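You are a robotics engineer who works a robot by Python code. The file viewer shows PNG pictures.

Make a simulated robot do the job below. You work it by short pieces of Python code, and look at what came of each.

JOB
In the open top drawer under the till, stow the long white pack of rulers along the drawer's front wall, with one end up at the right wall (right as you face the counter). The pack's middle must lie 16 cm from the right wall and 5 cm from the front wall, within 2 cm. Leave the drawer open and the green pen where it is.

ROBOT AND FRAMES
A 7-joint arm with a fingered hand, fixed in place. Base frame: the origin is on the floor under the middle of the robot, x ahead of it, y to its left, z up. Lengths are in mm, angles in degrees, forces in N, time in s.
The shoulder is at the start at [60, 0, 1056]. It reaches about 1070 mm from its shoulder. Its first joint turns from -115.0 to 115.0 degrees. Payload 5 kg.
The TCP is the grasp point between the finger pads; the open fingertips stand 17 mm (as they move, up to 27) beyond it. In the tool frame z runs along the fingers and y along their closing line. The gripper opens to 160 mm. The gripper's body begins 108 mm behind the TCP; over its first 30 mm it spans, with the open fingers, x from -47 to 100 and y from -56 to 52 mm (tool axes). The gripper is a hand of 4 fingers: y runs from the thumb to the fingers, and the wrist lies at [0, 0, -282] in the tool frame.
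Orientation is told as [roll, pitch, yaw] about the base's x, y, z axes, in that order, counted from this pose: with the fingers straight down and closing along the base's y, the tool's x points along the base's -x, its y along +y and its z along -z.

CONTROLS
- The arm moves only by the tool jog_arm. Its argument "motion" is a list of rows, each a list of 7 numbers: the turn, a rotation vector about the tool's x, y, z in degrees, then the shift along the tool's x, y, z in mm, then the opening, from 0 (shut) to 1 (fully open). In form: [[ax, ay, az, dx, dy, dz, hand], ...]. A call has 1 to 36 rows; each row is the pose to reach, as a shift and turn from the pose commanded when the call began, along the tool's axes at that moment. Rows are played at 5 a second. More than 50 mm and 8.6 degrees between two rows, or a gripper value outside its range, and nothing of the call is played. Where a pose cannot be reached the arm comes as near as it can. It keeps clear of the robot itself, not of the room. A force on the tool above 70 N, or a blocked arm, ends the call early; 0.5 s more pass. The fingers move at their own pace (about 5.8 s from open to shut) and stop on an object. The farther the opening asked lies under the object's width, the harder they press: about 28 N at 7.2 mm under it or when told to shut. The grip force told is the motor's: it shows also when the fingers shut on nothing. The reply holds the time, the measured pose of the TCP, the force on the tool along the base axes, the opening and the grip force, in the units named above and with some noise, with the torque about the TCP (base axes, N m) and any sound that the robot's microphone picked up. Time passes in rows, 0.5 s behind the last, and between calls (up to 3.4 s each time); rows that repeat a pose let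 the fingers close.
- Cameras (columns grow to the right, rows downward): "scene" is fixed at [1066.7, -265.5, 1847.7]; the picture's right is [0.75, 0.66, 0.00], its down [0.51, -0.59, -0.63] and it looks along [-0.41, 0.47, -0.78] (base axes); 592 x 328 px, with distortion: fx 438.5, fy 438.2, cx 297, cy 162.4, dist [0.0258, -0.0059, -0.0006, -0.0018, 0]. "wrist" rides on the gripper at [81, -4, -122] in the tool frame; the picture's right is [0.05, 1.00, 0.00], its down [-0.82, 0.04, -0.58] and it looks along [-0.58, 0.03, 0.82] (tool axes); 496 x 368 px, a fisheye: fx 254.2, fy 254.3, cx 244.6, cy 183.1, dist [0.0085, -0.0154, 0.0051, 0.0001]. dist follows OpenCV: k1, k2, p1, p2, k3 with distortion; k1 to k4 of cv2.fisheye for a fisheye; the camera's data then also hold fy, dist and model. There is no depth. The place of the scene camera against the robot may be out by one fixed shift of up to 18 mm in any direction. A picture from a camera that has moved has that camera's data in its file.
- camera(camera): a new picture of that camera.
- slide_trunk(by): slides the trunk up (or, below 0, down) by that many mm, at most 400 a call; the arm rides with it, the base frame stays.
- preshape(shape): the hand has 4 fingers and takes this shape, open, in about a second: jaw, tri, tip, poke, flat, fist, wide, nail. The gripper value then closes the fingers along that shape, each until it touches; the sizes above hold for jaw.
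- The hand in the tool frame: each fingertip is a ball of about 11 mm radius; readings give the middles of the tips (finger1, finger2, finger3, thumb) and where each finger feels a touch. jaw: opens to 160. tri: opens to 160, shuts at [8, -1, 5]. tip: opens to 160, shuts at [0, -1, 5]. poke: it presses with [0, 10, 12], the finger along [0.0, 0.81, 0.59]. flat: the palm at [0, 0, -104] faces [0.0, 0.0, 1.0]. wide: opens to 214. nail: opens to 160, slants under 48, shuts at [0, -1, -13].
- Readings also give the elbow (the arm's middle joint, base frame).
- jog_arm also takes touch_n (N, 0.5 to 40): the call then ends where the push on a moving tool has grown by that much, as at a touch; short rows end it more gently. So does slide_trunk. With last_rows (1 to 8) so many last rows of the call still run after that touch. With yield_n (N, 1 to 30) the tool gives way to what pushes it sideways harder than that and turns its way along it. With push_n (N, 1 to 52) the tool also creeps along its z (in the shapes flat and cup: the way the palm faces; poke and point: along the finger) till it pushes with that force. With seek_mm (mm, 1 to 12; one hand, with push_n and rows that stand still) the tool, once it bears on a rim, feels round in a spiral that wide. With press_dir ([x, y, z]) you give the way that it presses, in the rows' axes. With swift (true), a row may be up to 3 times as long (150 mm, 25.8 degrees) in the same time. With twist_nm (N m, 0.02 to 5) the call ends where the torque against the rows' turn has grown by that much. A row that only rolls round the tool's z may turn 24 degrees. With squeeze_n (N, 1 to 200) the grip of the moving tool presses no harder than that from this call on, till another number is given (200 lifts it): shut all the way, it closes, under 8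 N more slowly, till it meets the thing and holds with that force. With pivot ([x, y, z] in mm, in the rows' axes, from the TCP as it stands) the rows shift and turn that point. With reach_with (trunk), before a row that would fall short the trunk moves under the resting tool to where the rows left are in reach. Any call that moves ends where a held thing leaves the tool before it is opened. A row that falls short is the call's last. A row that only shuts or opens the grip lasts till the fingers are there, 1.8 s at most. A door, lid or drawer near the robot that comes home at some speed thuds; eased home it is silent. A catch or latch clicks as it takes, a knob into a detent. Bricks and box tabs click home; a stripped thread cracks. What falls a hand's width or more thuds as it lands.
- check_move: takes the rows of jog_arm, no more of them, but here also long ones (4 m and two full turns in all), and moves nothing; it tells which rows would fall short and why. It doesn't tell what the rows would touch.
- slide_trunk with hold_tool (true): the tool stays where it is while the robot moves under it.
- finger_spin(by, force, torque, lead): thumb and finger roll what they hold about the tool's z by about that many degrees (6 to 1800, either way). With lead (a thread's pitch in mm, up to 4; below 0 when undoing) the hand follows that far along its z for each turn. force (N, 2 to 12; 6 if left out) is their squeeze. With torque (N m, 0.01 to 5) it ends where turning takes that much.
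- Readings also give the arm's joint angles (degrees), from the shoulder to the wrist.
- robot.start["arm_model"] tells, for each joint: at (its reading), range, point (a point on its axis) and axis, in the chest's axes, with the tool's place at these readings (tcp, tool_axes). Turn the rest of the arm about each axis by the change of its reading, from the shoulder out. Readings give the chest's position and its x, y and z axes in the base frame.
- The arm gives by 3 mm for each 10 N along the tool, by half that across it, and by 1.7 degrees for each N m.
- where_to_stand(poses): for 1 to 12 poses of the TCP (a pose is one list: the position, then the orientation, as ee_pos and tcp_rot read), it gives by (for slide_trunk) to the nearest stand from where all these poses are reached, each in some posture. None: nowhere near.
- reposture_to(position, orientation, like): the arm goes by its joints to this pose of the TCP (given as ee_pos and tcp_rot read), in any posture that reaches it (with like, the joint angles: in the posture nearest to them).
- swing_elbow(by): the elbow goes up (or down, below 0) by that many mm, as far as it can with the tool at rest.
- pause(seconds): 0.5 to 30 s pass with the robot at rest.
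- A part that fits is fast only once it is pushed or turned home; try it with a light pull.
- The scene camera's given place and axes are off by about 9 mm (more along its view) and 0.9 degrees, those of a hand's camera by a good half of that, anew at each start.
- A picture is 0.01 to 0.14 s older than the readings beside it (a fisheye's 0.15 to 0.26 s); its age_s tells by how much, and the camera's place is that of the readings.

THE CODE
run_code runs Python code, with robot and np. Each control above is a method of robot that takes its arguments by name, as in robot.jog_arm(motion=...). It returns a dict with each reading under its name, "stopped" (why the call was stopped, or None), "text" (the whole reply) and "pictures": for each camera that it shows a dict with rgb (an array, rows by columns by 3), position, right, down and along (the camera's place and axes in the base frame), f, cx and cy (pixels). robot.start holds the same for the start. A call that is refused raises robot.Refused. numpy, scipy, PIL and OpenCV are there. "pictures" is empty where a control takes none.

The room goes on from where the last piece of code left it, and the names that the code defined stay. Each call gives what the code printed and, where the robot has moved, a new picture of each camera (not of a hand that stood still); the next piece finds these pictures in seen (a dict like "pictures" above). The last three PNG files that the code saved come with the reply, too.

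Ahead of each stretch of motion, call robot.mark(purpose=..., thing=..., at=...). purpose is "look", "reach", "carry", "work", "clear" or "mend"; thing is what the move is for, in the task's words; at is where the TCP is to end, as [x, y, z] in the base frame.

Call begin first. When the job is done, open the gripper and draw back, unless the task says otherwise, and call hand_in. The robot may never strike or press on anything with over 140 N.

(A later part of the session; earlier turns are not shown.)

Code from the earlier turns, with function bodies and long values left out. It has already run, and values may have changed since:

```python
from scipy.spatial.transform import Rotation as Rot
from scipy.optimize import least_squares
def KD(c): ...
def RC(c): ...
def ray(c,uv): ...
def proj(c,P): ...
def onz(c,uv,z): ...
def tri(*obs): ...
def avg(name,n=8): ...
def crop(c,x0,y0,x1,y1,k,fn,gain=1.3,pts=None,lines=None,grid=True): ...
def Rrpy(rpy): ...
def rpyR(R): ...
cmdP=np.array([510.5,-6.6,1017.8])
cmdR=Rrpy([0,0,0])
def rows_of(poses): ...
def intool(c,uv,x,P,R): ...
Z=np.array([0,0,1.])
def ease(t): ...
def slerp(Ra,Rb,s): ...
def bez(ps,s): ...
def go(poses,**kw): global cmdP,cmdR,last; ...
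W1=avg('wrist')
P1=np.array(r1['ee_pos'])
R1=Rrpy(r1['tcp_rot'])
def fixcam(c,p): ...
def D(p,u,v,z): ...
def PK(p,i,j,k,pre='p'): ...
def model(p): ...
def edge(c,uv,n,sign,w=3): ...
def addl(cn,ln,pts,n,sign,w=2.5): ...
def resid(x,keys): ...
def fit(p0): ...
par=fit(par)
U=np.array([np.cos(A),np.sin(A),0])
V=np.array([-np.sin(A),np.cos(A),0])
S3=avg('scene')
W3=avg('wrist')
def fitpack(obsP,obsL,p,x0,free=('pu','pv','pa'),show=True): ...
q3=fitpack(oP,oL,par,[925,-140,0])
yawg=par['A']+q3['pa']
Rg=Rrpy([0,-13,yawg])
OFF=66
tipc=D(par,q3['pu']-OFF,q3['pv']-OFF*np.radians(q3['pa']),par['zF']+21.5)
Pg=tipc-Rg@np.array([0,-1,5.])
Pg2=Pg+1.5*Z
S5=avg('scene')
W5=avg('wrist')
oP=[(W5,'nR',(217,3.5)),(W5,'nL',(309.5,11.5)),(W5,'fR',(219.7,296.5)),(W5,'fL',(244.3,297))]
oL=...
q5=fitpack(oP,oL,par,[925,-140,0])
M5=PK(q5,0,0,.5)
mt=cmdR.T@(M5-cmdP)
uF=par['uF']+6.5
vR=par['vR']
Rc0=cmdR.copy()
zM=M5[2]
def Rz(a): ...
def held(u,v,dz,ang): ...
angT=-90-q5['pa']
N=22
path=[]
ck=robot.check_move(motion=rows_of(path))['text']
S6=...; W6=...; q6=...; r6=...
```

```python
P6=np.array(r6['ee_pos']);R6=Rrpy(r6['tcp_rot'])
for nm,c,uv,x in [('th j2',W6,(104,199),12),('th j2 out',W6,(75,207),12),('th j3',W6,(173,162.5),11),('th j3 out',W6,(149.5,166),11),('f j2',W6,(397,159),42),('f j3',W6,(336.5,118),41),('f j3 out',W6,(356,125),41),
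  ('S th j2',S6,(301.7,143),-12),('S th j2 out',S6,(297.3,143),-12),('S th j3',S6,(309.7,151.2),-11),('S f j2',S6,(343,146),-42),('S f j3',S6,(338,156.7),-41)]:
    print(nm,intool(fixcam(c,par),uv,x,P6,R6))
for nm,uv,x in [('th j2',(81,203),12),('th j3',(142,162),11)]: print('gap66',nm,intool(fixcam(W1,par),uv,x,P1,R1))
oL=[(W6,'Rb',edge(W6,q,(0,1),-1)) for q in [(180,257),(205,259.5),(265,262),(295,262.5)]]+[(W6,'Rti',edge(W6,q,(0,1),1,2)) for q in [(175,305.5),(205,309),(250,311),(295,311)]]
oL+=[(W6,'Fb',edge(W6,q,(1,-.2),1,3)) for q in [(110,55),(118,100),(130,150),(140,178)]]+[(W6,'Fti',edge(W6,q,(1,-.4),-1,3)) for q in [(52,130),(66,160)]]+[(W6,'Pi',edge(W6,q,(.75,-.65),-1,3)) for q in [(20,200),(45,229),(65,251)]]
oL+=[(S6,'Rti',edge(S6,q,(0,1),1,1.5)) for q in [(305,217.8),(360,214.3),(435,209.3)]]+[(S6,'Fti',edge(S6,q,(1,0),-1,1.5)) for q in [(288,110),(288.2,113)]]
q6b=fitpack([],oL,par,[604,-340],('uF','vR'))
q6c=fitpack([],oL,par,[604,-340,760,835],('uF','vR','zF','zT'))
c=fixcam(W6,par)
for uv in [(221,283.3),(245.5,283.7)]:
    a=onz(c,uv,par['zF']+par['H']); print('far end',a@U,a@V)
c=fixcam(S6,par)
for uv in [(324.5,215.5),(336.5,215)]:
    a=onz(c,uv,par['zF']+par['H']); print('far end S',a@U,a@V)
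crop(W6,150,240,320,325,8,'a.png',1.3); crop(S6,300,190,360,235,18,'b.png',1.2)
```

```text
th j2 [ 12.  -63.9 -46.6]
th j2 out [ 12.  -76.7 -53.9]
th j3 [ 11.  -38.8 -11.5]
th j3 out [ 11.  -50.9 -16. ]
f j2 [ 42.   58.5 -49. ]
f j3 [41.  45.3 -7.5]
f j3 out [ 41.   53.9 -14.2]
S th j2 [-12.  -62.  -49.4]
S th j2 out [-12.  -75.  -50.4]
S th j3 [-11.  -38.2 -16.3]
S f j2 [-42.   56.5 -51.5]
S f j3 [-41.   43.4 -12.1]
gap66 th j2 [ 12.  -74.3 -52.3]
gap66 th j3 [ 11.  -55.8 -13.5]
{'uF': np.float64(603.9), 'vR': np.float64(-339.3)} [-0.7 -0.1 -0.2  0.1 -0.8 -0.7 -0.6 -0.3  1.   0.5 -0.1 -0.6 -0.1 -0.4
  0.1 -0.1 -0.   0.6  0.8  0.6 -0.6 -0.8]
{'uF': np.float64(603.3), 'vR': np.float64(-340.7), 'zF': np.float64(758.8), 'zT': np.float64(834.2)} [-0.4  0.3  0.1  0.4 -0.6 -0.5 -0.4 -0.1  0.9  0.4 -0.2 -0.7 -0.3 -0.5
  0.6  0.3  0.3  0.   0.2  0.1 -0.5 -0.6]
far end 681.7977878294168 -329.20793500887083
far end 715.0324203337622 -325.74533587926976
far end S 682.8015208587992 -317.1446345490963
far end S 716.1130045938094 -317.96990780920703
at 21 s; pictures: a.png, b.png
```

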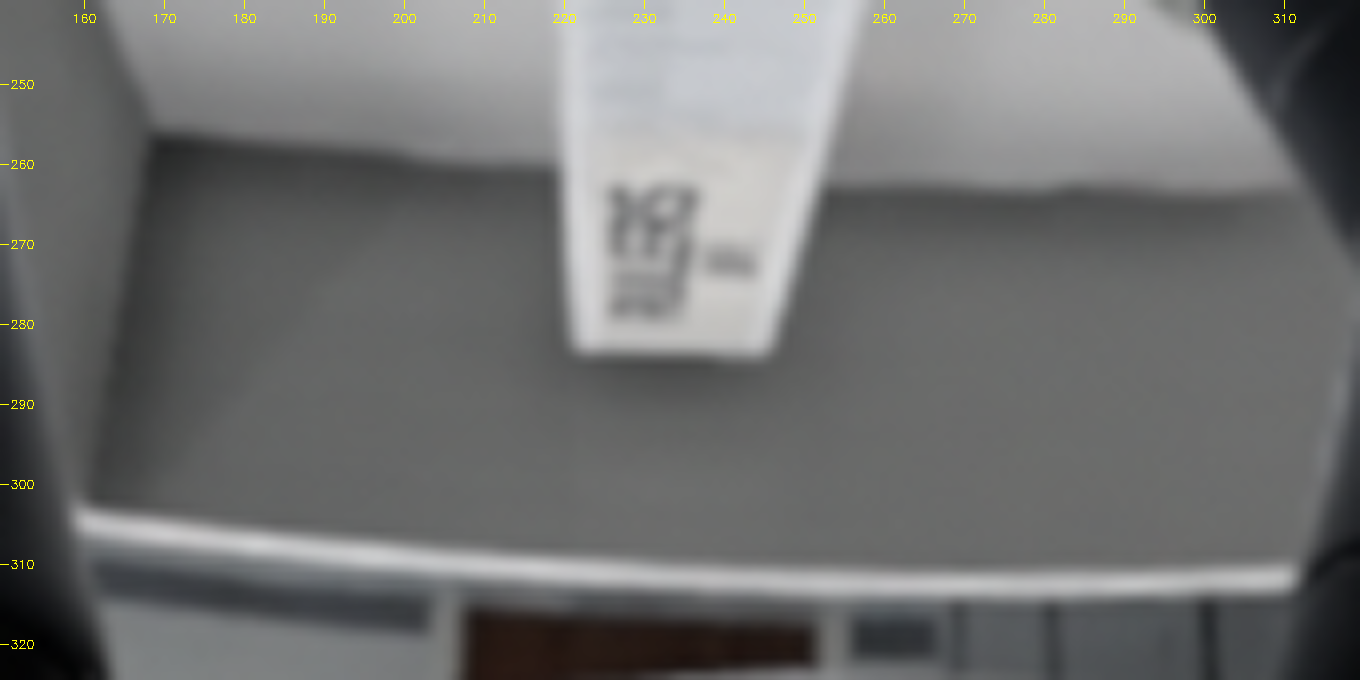

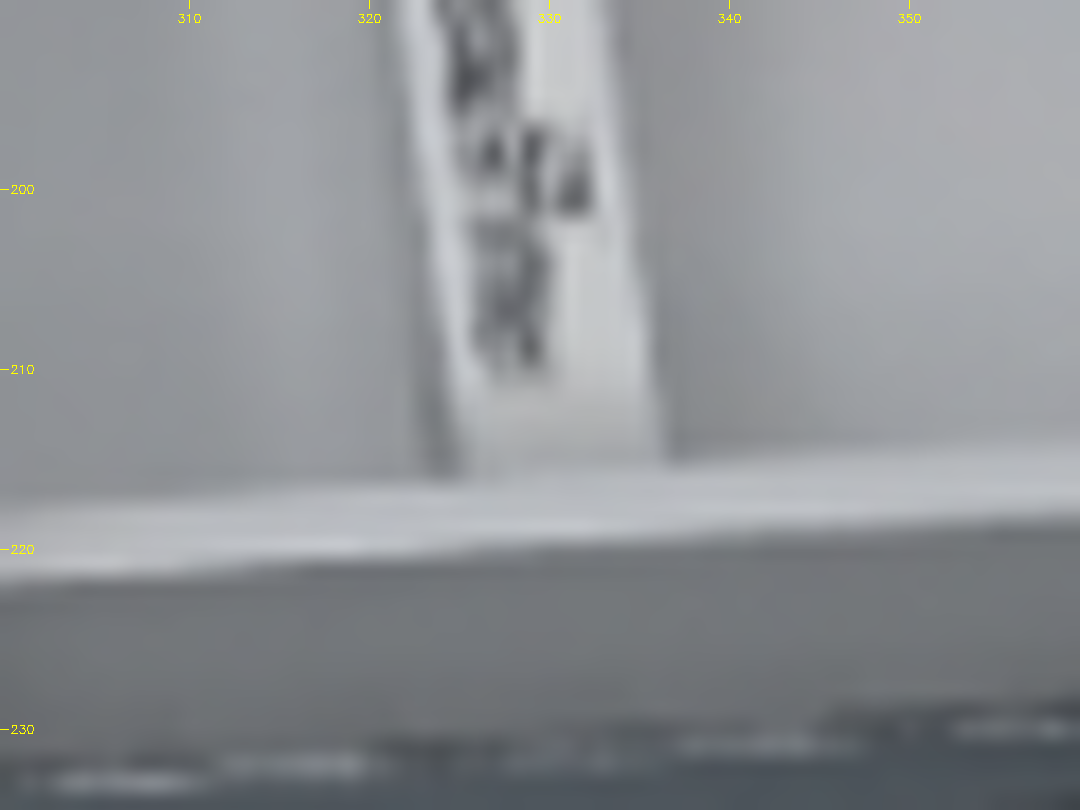

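```python
N=7; path=[]
for i in range(1,N+1):
    t=i/N
    path.append(held(uF+93-3*ease(t),vR+174-12*ease(t),20-19.7*ease(t),angT-.3*ease(t)))
robot.mark(purpose='carry',thing='long white pack of rulers',at=path[-1][0].tolist())
r7=go(path,touch_n=6)
S7=avg('scene');W7=avg('wrist')
q7=dict(q6,pu=uF+90,pv=vR+162,pa=-90); L7=list(model(q7)[1].values())
crop(fixcam(W7,par),0,0,496,368,3,'a.png',1.2,lines=L7); crop(fixcam(S7,par),260,85,460,260,7,'b.png',lines=L7)
```

```text
None t: 23.0
ee_pos: [569.2, 413.4, 789.5]
tcp_rot: [-0.1, -13.1, -44.5]
ft_force: [0.8, 0.4, 0.9]
ft_torque: [-0.1, -0.09, -0.03]
finger_gap: 30.9
grip_force: 14.9
shape: jaw
fingertips: [[30.3, 26.6, 6.1], [-0.1, 26.7, 5.8], [-30.1, 26.0, 5.7], [-0.5, -25.1, 3.3]]
touch: [[29.8, 17.9, 5.7], [0.1, 17.8, 5.0], [-30.1, 18.6, 4.5], [0.2, -14.8, 2.6]]
joint angles: [-44.4, 49.5, 0.3, 79.1, -33.5, 61.5, -7.0]
elbow: [288.5, 224.6, 1277.7]
joints allow a turn about the tool's z of: [250.0, -180.0]
trunk travel left (down, up): [-665.0, 325.0]
chest position: [0.9, -0.7, 1055.3]
chest axes: [[1.0, 0.0, -0.0002], [0.0, 1.0, -0.0002], [0.0002, 0.0002, 1.0]]
at 23 s; pictures: scene, wrist, a.png, b.png
```

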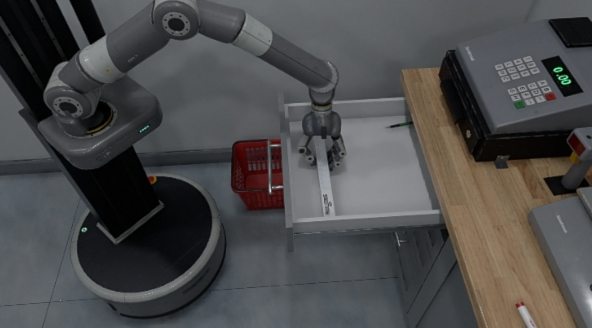

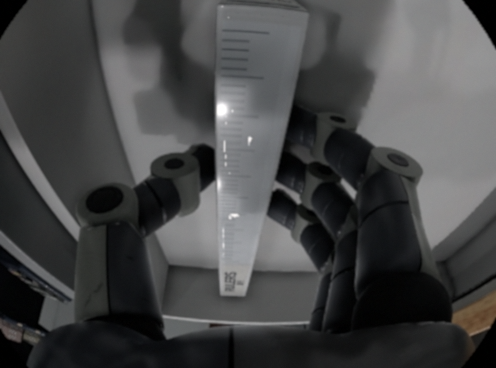

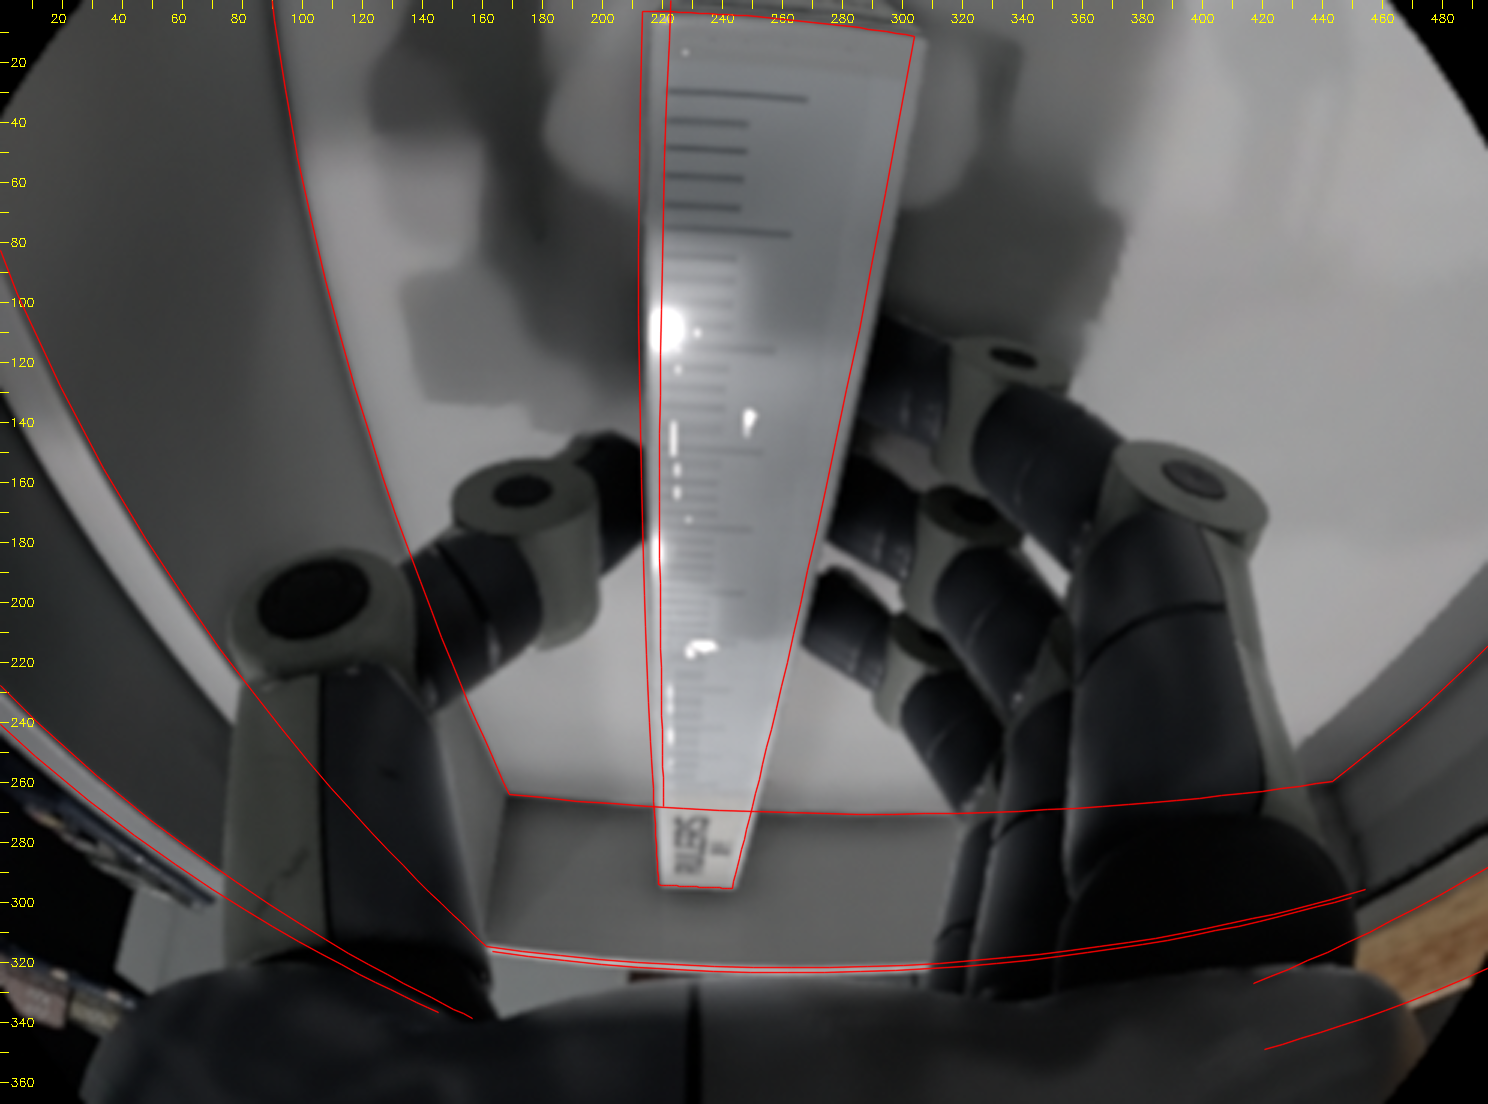

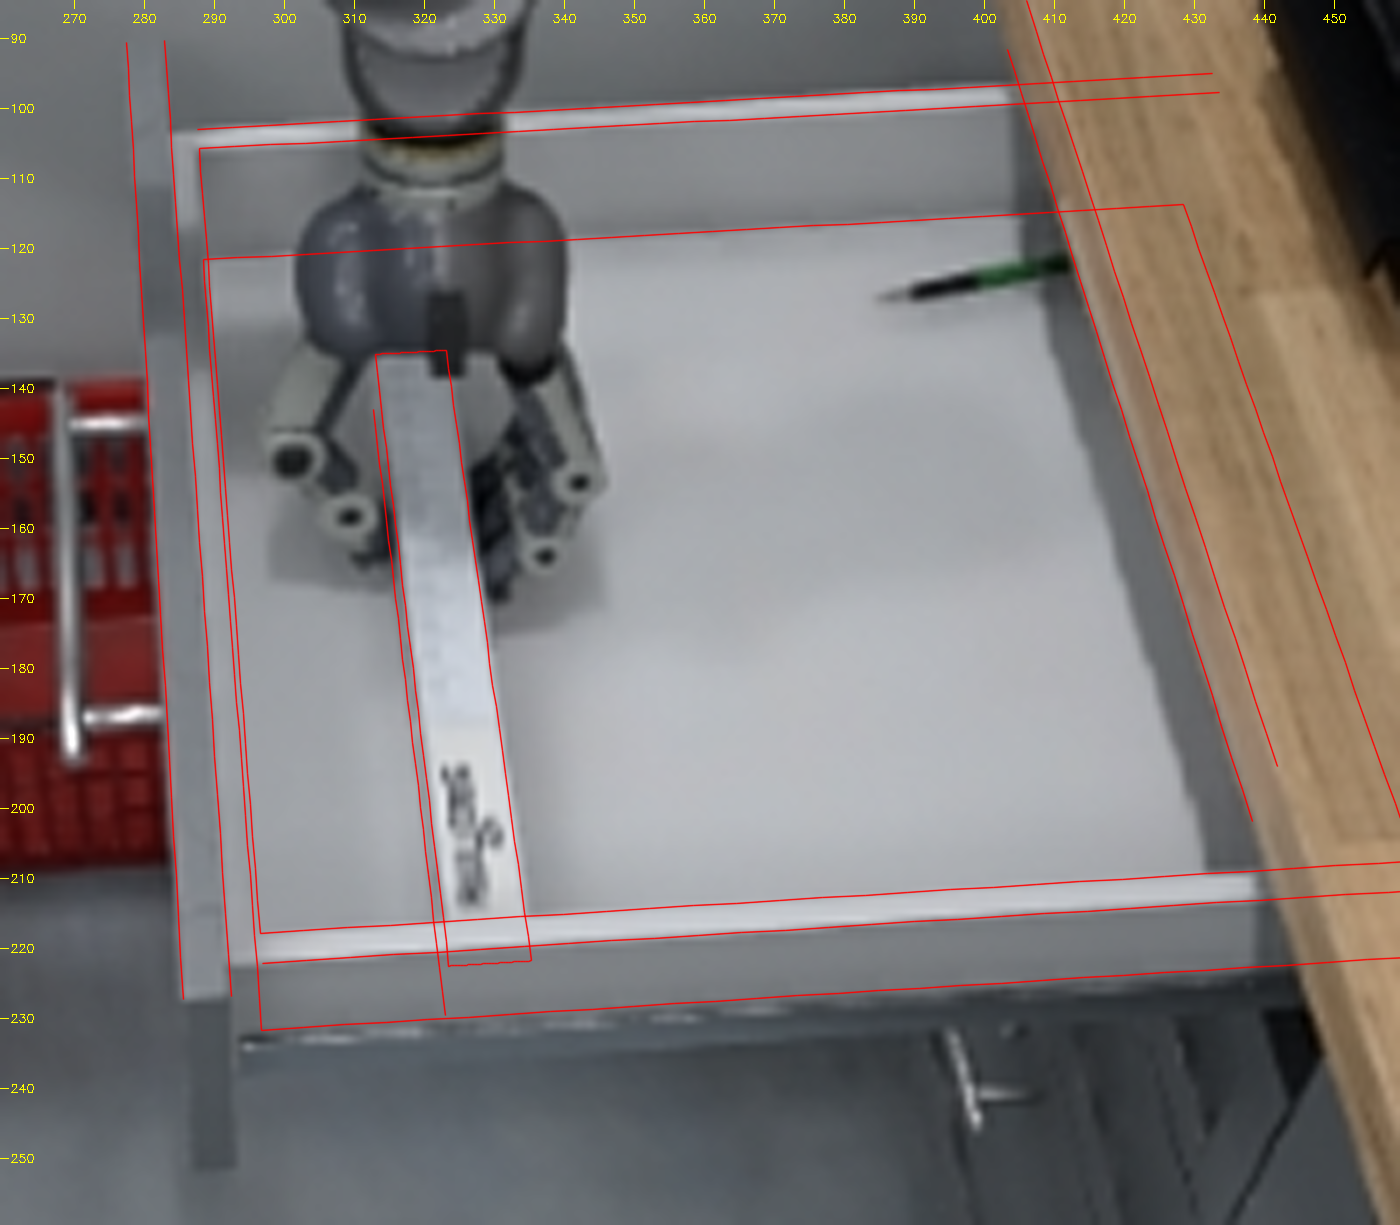

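```python
oP=[(W7,'nR',(216.5,3.8)),(W7,'nL',(308.5,12)),(W7,'fR',(219.5,295)),(W7,'fL',(244.5,295.7))]
oL=[(W7,'pR',edge(W7,q,(1,0),1)) for q in [(214,130),(214.5,160)]]+[(W7,'pL',edge(W7,q,(1,0),-1,3)) for q in [(297,80),(279,165),(255,258)]]
oL+=[(S7,'pL',edge(S7,q,(1,0),-1,1.5)) for q in [(332,197),(333.7,210)]]+[(S7,'pR',edge(S7,q,(1,0),1,1.5)) for q in [(319,185),(322,210)]]
q7=fitpack(oP,oL,q6,[695,-178,-90]); uF=604.; zF=par['zF']
def pose_f(uf,vf,hf,th,ph,g,yaw=None):
    R=Rot.from_rotvec(V*np.radians(th)).as_matrix()@Rrpy([0,-ph,(par['A']-90) if yaw is None else yaw])
    return D(par,uf,vf,zF+hf)-R@np.array([0,11+g/2,6.]),R,(g+1)/160
def boxd(q,u0,u1,z0,z1): return np.hypot(max(u0-q@U,0,q@U-u1),max(z0-q[2],0,q[2]-z1))
def clear(P,R,gv,pu):
    g=gv*160-1; k=(g-26)/40
    th=[(np.array([0,-12-g/2,4]),11),(np.array([0,-38.6-17.2*k,-13]),12.5),(np.array([0,-63.5-10.8*k,-48]),14.5),(np.array([0,-42,-104]),15)]
    th=[(a[0]+(b[0]-a[0])*s,a[1]+(b[1]-a[1])*s) for a,b in zip(th,th[1:]) for s in np.linspace(0,1,6)]
    fi=[(np.array([x,11+g/2,6]),11) for x in (-30,30)]+[(np.array([x,43+17*k,-8]),11) for x in (-38,38)]
    wall=min(min(boxd(P+R@c,uF-13,uF,700,par['zT']),boxd(P+R@c,uF-31,uF-13,700,par['zP']))-r for c,r in th)
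    tp=min(boxd(P+R@c,pu-16.2,pu+16.2,zF,zF+38.7)-r for c,r in th); fp=min(boxd(P+R@c,pu-16.2,pu+16.2,zF,zF+38.7)-r for c,r in fi)
    fl=min((P+R@c)[2]-zF-r for c,r in fi)
    return np.array([wall,tp,fp,fl,np.linalg.norm(P-282*R[:,2]-[60,0,1055.5])])
pu,pv=q7['pu'],q7['pv']; y0=rpyR(cmdR)[2]
f0=cmdP+cmdR@np.array([0,11+44/2,6.]); print(f0@U,f0@V,f0[2]-zF,y0)
pathA=[(cmdP,cmdR,45/160)]
N=9
for i in range(1,N+1):
    s=ease(i/N)
    pathA.append(pose_f(f0@U+(pu+27.2+4-f0@U)*s,f0@V+(pv+6-f0@V)*s,f0[2]-zF+(24-f0[2]+zF)*s,21*s,13-11*s,44+(4 if i>=4 else 0),y0+(par['A']-90-y0)*s))
for p in pathA: print(clear(*p,pu))
pathB=[];N=10
for i in range(1,N+1):
    s=ease(i/N); uf=pu+31.2+(uF+51+26.7-pu-31.2)*s
    pathB.append(pose_f(uf,pv+6,24+1*s,21+9.5*s,2,48-9*s)); print('B',clear(*pathB[-1],min(pu,uf-26.7)))
print(robot.check_move(motion=rows_of(pathA+pathB))['text'])
```

```text
{'pu': np.float64(695.6), 'pv': np.float64(-178.4), 'pa': np.float64(-90.0)} [ 1.1 -0.4 -0.6  0.4  0.4 -0.6 -0.2 -0.1  0.6  0.9 -1.4 -1.4 -0.  -0.
  0.   0.  -0. ]
726.1519164489248 -112.64027074636081 22.325629935214693 -44.684423362721446
[  6.2   9.2   3.2   4.6 650.6]
[  7.    9.2   3.2   4.8 654.2]
[  9.5   9.    3.1   5.5 664.1]
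[ 13.9   8.6   2.9   6.5 678.8]
[ 17.6  11.8   2.9   7.7 694.9]
[ 23.7  10.9   3.    8.9 714.3]
[ 29.2  10.4   3.1  10.1 733.1]
[ 33.7  10.6   3.3  11.1 749.2]
[ 36.4  10.9   3.5  11.8 760.3]
[ 37.4  11.1   3.6  12.  764.4]
B [ 36.8  12.    2.4  12.1 764.6]
B [ 35.   14.2  -0.9  12.1 765. ]
B [ 32.1  13.5  -0.9  12.3 765.5]
B [ 28.5  12.8  -0.9  12.4 766.2]
B [ 24.8  12.1  -1.   12.6 766.8]
B [ 20.7  11.5  -1.   12.7 767.4]
B [ 16.9  11.1  -1.   12.9 767.9]
B [ 13.8  10.8  -1.   13.  768.3]
B [ 11.7  10.7  -1.   13.1 768.5]
B [ 10.9  10.7  -1.   13.1 768.6]
every row is in reach
fingertips at the last pose, as now bent (base frame): [[580.0, 379.0, 786.0], [601.0, 359.0, 787.0], [622.0, 337.0, 789.0], [571.0, 328.0, 816.0]]
at 23 s; pictures: scene, wrist
```

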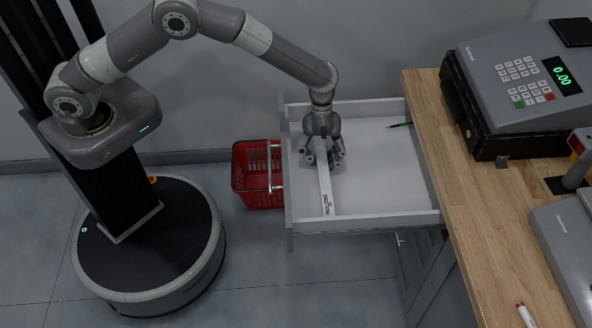

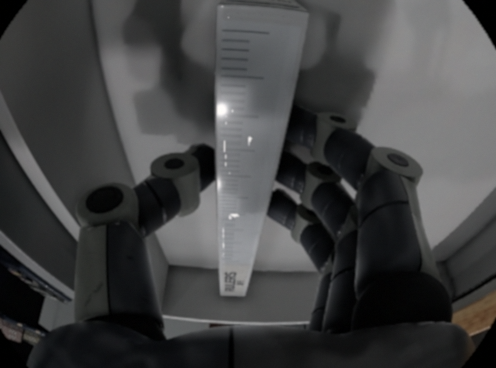

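```python
pathA=[(cmdP,cmdR,36/160),(cmdP+1.5*U,cmdR,42/160),(cmdP+3*U+1*Z,cmdR,47/160)]
f0=cmdP+3*U+1*Z+cmdR@np.array([0,11+46/2,6.]); N=11
for i in range(1,N+1):
    s=ease(i/N)
    pathA.append(pose_f(f0@U+(pu+27.2+6.5-f0@U)*s,f0@V+(pv+5-f0@V)*s,f0[2]-zF+(22-f0[2]+zF)*s,20*s,13-11*s,46,y0+(par['A']-90-y0)*s))
for p in pathA: print(clear(*p,pu))
robot.mark(purpose='reach',thing='long white pack of rulers',at=pathA[-1][0].tolist())
r8=go(pathA)
S8=avg('scene');W8=avg('wrist'); L7=list(model(q7)[1].values())
crop(fixcam(W8,par),0,0,496,368,3,'a.png',1.2,lines=L7); crop(fixcam(S8,par),260,85,460,260,7,'b.png',lines=L7)
P8=np.array(r8['ee_pos']);R8=Rrpy(r8['tcp_rot'])
for f in r8['fingertips']:
    a=P8+R8@np.array(f); print(a@U-uF,a@V-vR,a[2]-zF)
```

```text
[  8.7   4.7  -1.3   4.6 650.6]
[  8.6   6.2   3.2   4.6 652.1]
[  8.7   7.2   7.2   5.6 653.6]
[  9.2   7.2   7.2   5.7 655.9]
[ 10.7   7.2   7.    6.  662.3]
[ 13.2   7.1   6.7   6.4 672.1]
[ 16.9   6.9   6.5   6.9 684.6]
[ 21.4   6.5   6.3   7.5 698.8]
[ 26.2   6.    6.1   8.1 713.9]
[ 30.4   5.5   6.1   8.7 728.7]
[ 34.2   5.3   6.    9.2 742.1]
[ 36.9   5.5   6.1   9.6 753.1]
[ 38.8   5.6   6.1   9.9 760.4]
[ 39.5   5.7   6.1  10.  763.1]
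None t: 26.7
ee_pos: [617.9, 373.4, 799.6]
tcp_rot: [-20.0, -2.0, -44.1]
ft_force: [0.0, -0.3, -0.5]
ft_torque: [0.0, 0.01, -0.01]
finger_gap: 47.9
grip_force: 0.1
shape: jaw
fingertips: [[30.9, 33.5, 6.0], [0.5, 34.1, 5.6], [-29.7, 34.2, 6.0], [0.0, -36.5, 2.7]]
joint angles: [-36.1, 70.2, -0.3, 38.0, -41.1, 111.1, -45.0]
elbow: [365.9, 222.9, 1149.8]
joints allow a turn about the tool's z of: [270.0, -130.0]
trunk travel left (down, up): [-665.0, 325.0]
chest position: [1.0, -0.7, 1055.3]
chest axes: [[1.0, 0.0, -0.0003], [0.0, 1.0, -0.0002], [0.0003, 0.0002, 1.0]]
125.72623526426162 197.25494181110307 21.49012821771771
126.8662084286185 166.89273084251008 22.72163391530887
127.26019865861974 136.69935638558758 23.36576946216246
61.51626837124229 166.3854173864256 49.594444850427294
at 27 s; pictures: scene, wrist, a.png, b.png
```

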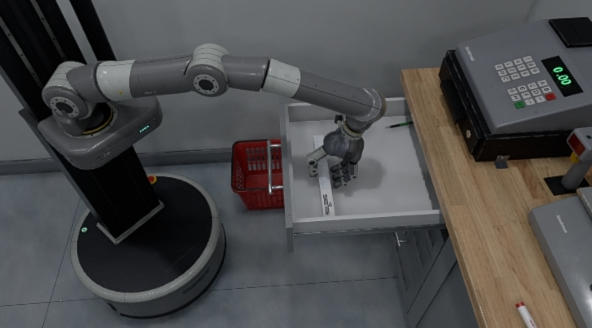

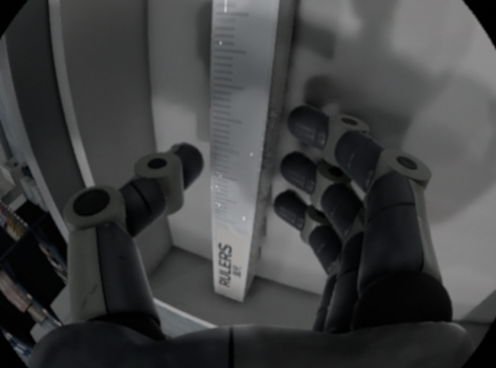

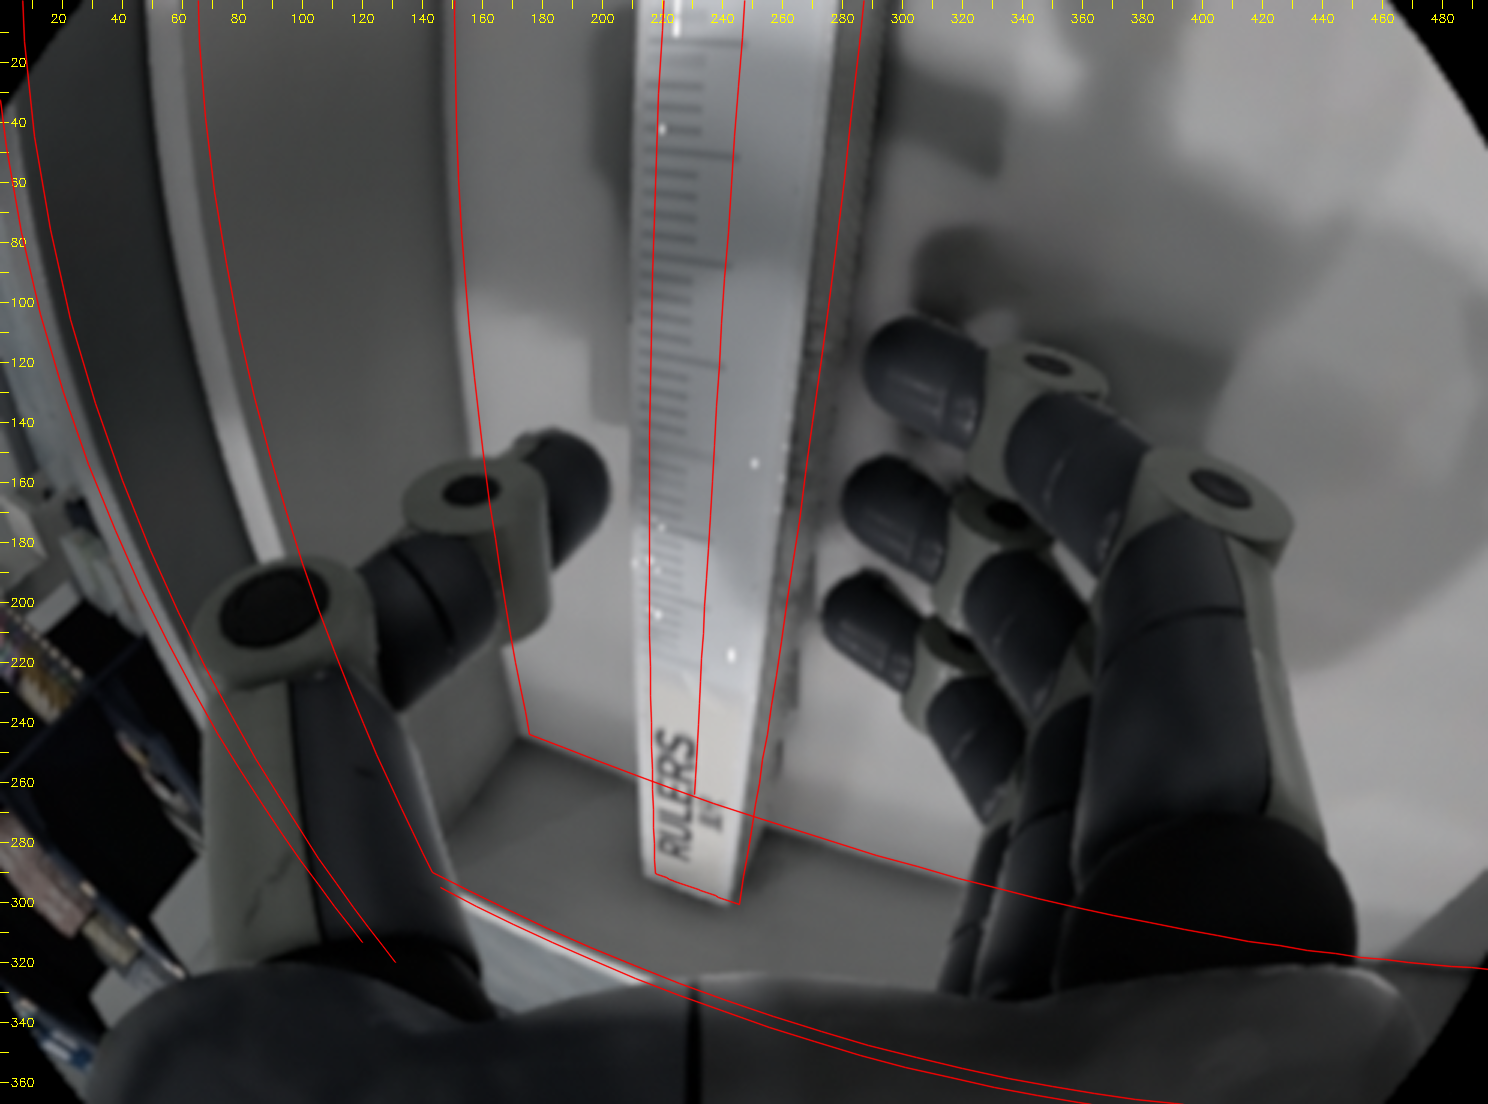

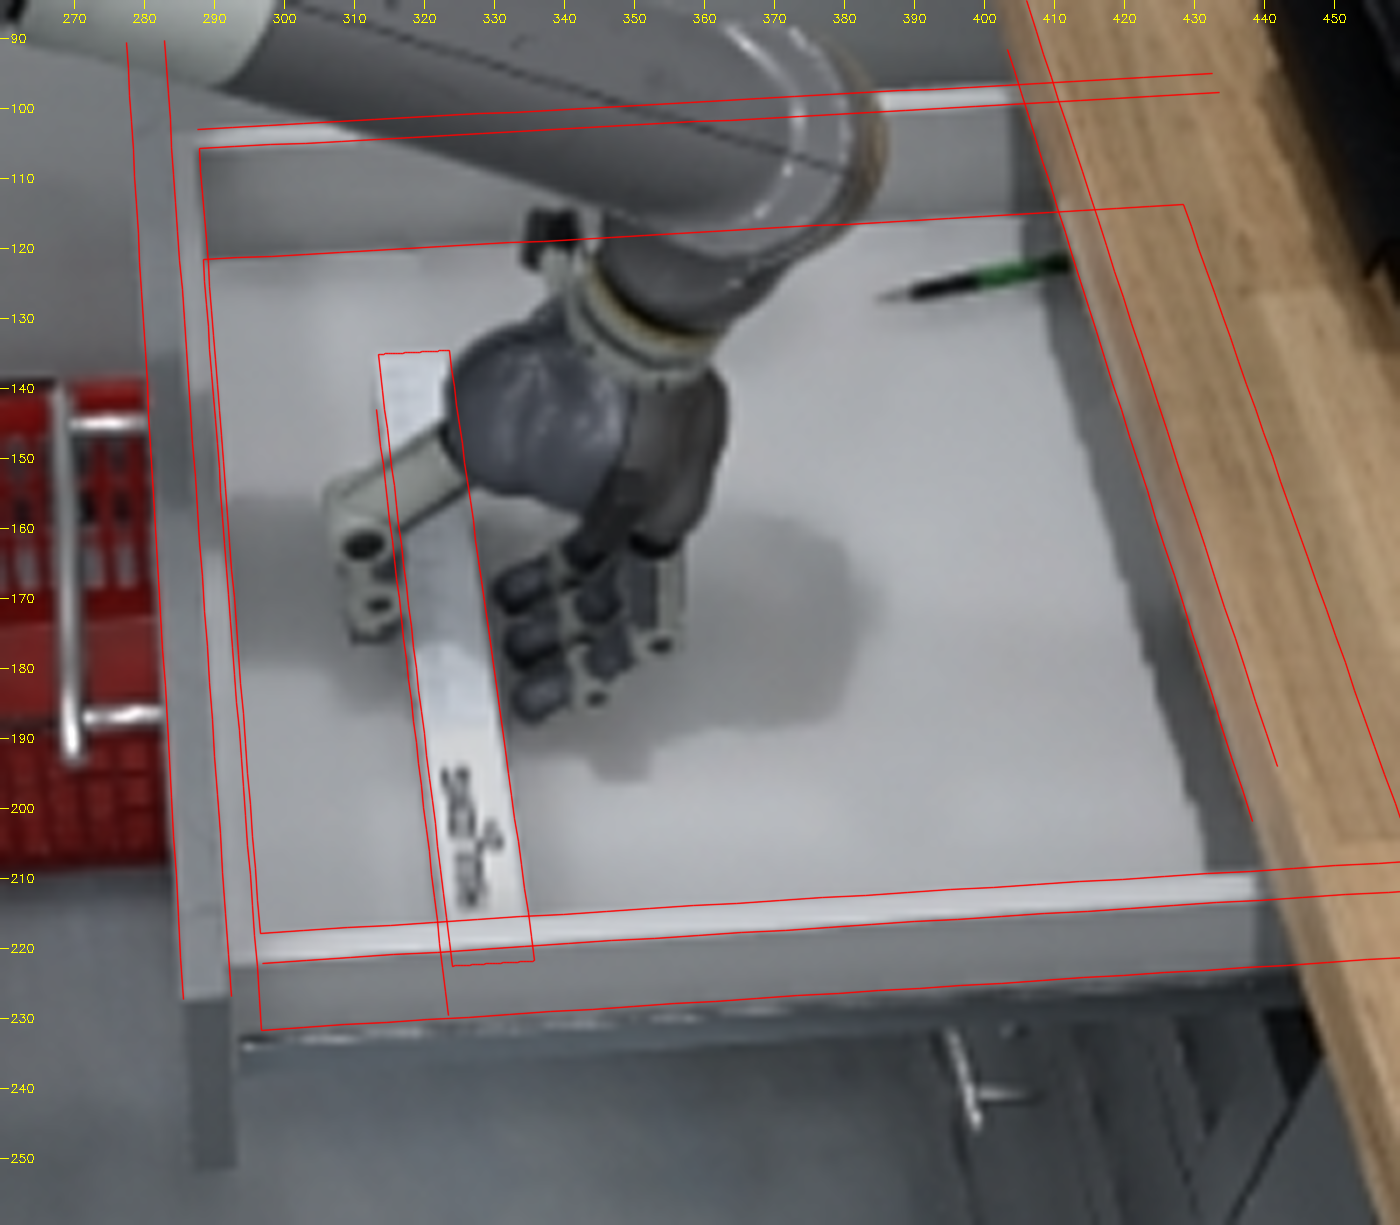

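```python
pathB=[];N=12; u0=pu+33.7; u1=uF+50+26.2
for i in range(1,N+1):
    s=ease(i/N); uf=u0+(u1-u0)*s
    pathB.append(pose_f(uf,pv+5-2*s,22+1*s,20+10.5*s,2,46-6.5*s,par['A']-90-.6*min(1,i/3))); print('B',clear(*pathB[-1],min(pu,uf-26.7)))
ck=robot.check_move(motion=rows_of(pathB))['text']; print(ck)
if ck.startswith('every'):
    robot.mark(purpose='work',thing='long white pack of rulers',at=pathB[-1][0].tolist())
    r9=go(pathB,touch_n=7)
    S9=avg('scene');W9=avg('wrist'); q9=dict(q7,pu=uF+50); L9=list(model(q9)[1].values())
    crop(fixcam(W9,par),0,0,496,368,3,'a.png',1.2,lines=L9); crop(fixcam(S9,par),260,85,460,260,7,'b.png',lines=L9)
    P9=np.array(r9['ee_pos']);R9=Rrpy(r9['tcp_rot'])
    for f in r9['fingertips']:
        a=P9+R9@np.array(f); print(a@U-uF,a@V-vR,a[2]-zF)
```

```text
B [ 39.    6.5   5.3  10.  763.2]
B [ 37.4   8.6   2.7  10.  763.5]
B [ 35.   11.1  -0.6  10.1 764. ]
B [ 32.1  10.7  -0.6  10.2 764.5]
B [ 28.6  10.2  -0.6  10.3 765.1]
B [ 24.8   9.8  -0.7  10.4 765.7]
B [ 21.    9.5  -0.7  10.5 766.2]
B [ 17.4   9.4  -0.7  10.7 766.6]
B [ 13.9   9.3  -0.7  10.8 767. ]
B [ 11.2   9.3  -0.7  10.9 767.2]
B [  9.4   9.3  -0.8  10.9 767.4]
B [  8.8   9.3  -0.8  10.9 767.4]
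every row is in reach
fingertips at the last pose, as now bent (base frame): [[585.0, 381.0, 781.0], [607.0, 360.0, 782.0], [628.0, 339.0, 783.0], [564.0, 318.0, 819.0]]
None t: 29.6
ee_pos: [586.9, 340.2, 805.4]
tcp_rot: [-30.3, -2.2, -44.6]
ft_force: [0.1, -0.3, -0.5]
ft_torque: [0.02, -0.01, -0.03]
finger_gap: 40.5
grip_force: 0.1
shape: jaw
fingertips: [[30.3, 30.6, 7.0], [0.4, 31.2, 6.7], [-30.4, 31.0, 5.9], [-0.7, -32.9, 3.7]]
joint angles: [-37.1, 72.4, -4.0, 36.2, -47.7, 125.8, -54.1]
elbow: [363.4, 228.8, 1133.5]
joints allow a turn about the tool's z of: [270.0, -120.0]
trunk travel left (down, up): [-665.0, 325.0]
chest position: [0.8, -0.6, 1055.3]
chest axes: [[1.0, 0.0, -0.0001], [0.0, 1.0, -0.0002], [0.0001, 0.0002, 1.0]]
74.0604563041079 194.6324732031472 22.82430837678544
74.90135517884801 164.75716924677357 23.92843816840707
75.3087869310558 134.012092259914 25.901821161991506
21.070782630835197 164.68988395673472 58.87532546674697
at 30 s; pictures: scene, wrist, a.png, b.png
```

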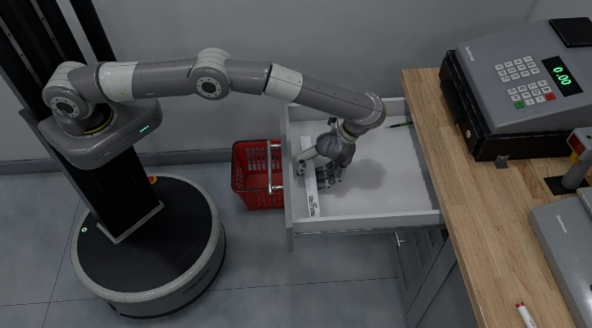

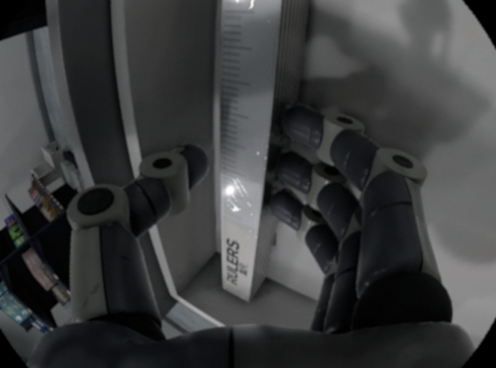

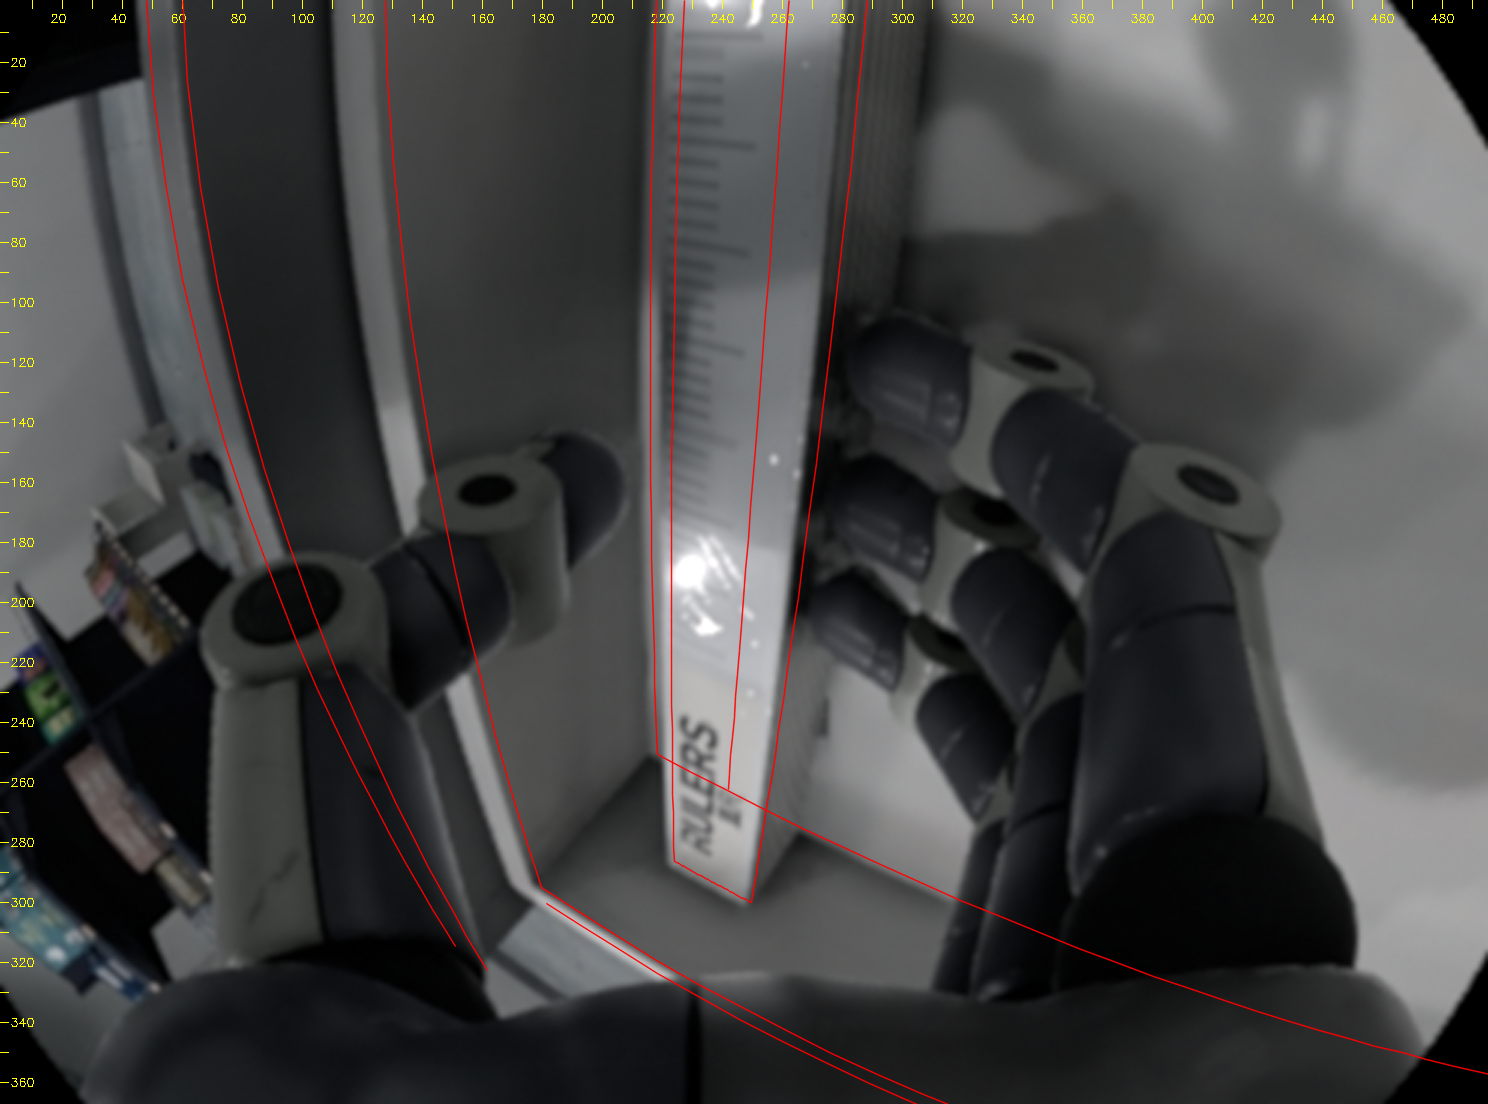

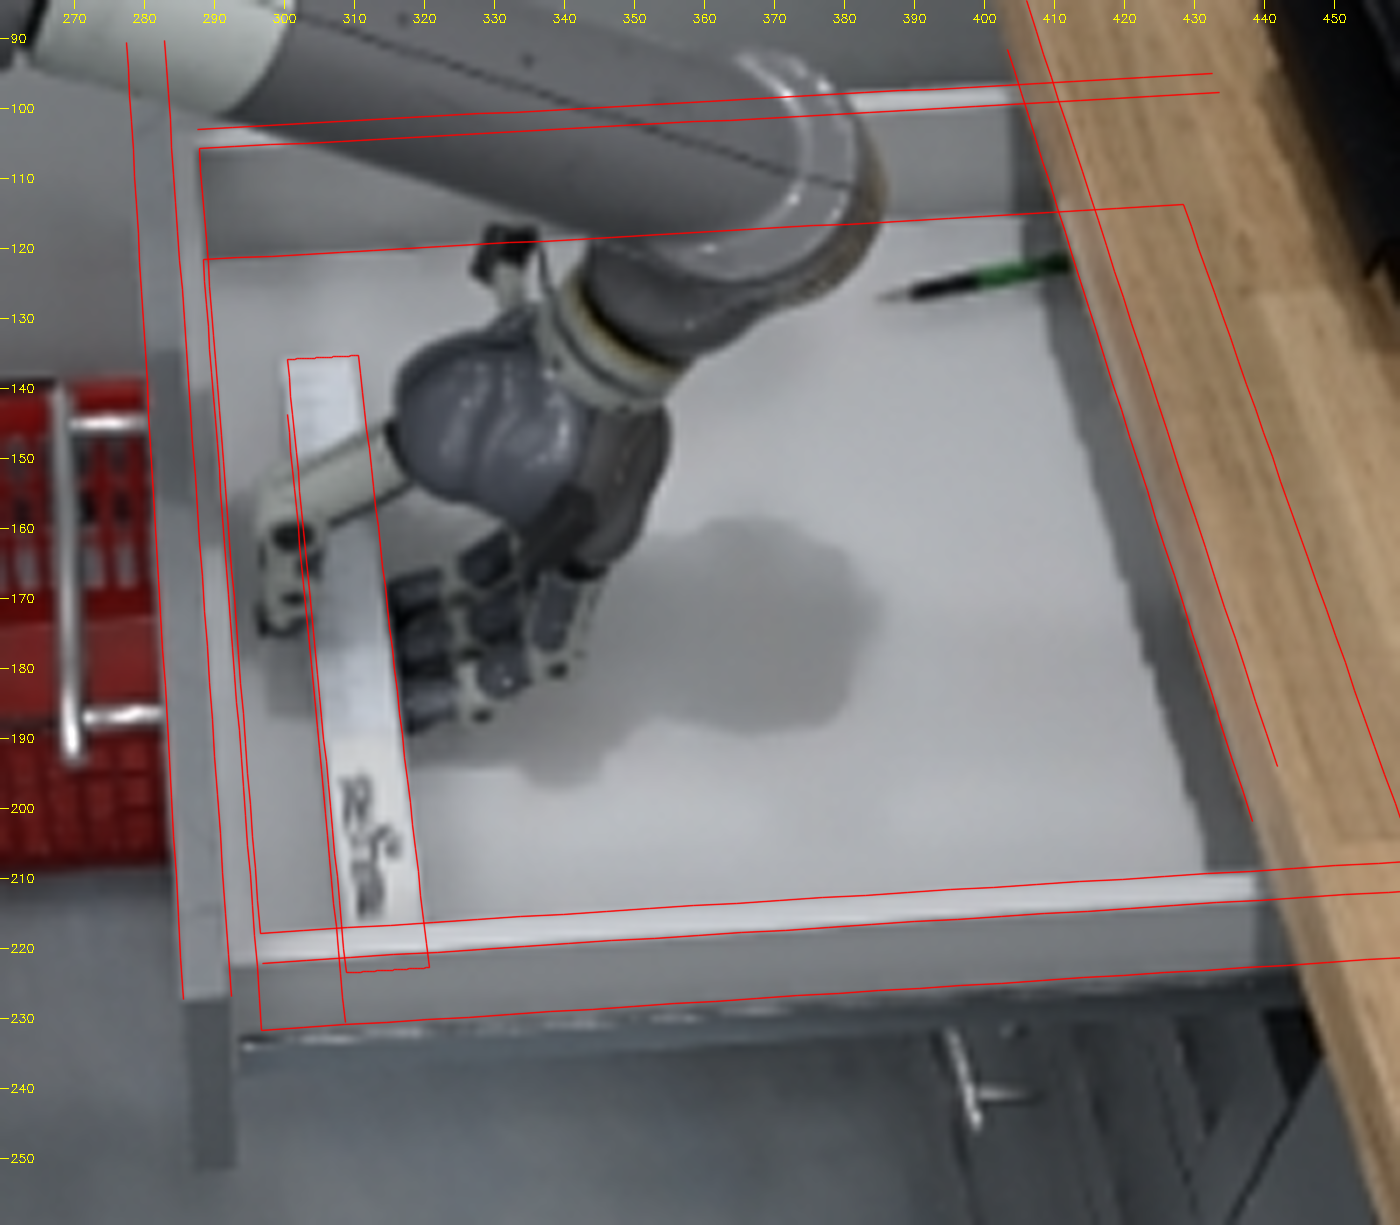

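```python
N=15; pathC=[]; Pa=cmdP.copy(); Ra=cmdR.copy(); Rb=Rrpy([0,0,par['A']-90])
Pe=Pa+200*Z+5*U
for i in range(1,N+1):
    s=ease(i/N); P=bez([Pa,Pa+25*Z+16*U,Pa+100*Z+22*U,Pe],s)
    g=40.5/160 if i<7 else min(1,40.5/160+(i-6)*.085)
    pathC.append((P,slerp(Ra,Rb,s),g))
cl=np.array([clear(*p,uF+48.5) for p in pathC]); print(cl)
ck=robot.check_move(motion=rows_of(pathC))['text']; print(ck)
if ck.startswith('every') and cl[:,0].min()>6 and cl[:,1].min()>4:
    robot.mark(purpose='clear',thing='long white pack of rulers',at=Pe.tolist())
    r10=go(pathC)
    S10=avg('scene');W10=avg('wrist')
    crop(fixcam(W10,par),0,0,496,368,3,'a.png',1.2); crop(fixcam(S10,par),260,85,460,260,7,'b.png',lines=L9)
```

```text
[[  9.2   9.3   1.   12.1 766.4]
 [ 10.7  11.1   3.1  15.6 763.4]
 [ 13.2  15.    6.1  21.8 758.7]
 [ 16.7  21.7   9.9  31.  752.3]
 [ 21.6  31.7  18.   43.7 744.5]
 [ 28.5  44.9  31.3  59.9 735.5]
 [ 31.   63.3  50.7  77.5 725.8]
 [ 34.6  83.9  72.7  98.4 715.8]
 [ 46.1 105.8  96.5 121.7 706. ]
 [ 62.6 128.1 121.2 146.3 697. ]
 [ 80.5 149.6 145.3 170.4 689.1]
 [ 97.5 168.9 167.4 192.3 682.7]
 [111.5 184.7 185.8 210.3 677.9]
 [120.6 195.8 199.  222.4 674.9]
 [123.8 200.6 204.9 226.8 673.9]]
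every row is in reach
fingertips at the last pose, as now bent (base frame): [[592.0, 388.0, 997.0], [613.0, 367.0, 997.0], [634.0, 346.0, 998.0], [568.0, 322.0, 1000.0]]
None t: 33.0
ee_pos: [591.8, 344.6, 1004.0]
tcp_rot: [0.2, 0.0, -44.9]
ft_force: [-0.1, 0.6, 0.5]
ft_torque: [-0.01, 0.0, -0.02]
finger_gap: 157.6
grip_force: 0.1
shape: jaw
fingertips: [[30.0, 85.8, 8.1], [0.2, 89.1, 7.4], [-29.5, 85.9, 7.3], [-0.2, -90.8, 4.8]]
joint angles: [-30.4, 33.1, 4.0, 73.3, -27.8, 87.5, -36.3]
elbow: [269.8, 127.0, 1358.7]
joints allow a turn about the tool's z of: [290.0, -150.0]
trunk travel left (down, up): [-665.0, 325.0]
chest position: [0.8, -0.7, 1055.3]
chest axes: [[1.0, 0.0, -0.0001], [0.0, 1.0, -0.0002], [0.0001, 0.0002, 1.0]]
at 33 s; pictures: scene, wrist, a.png, b.png
```

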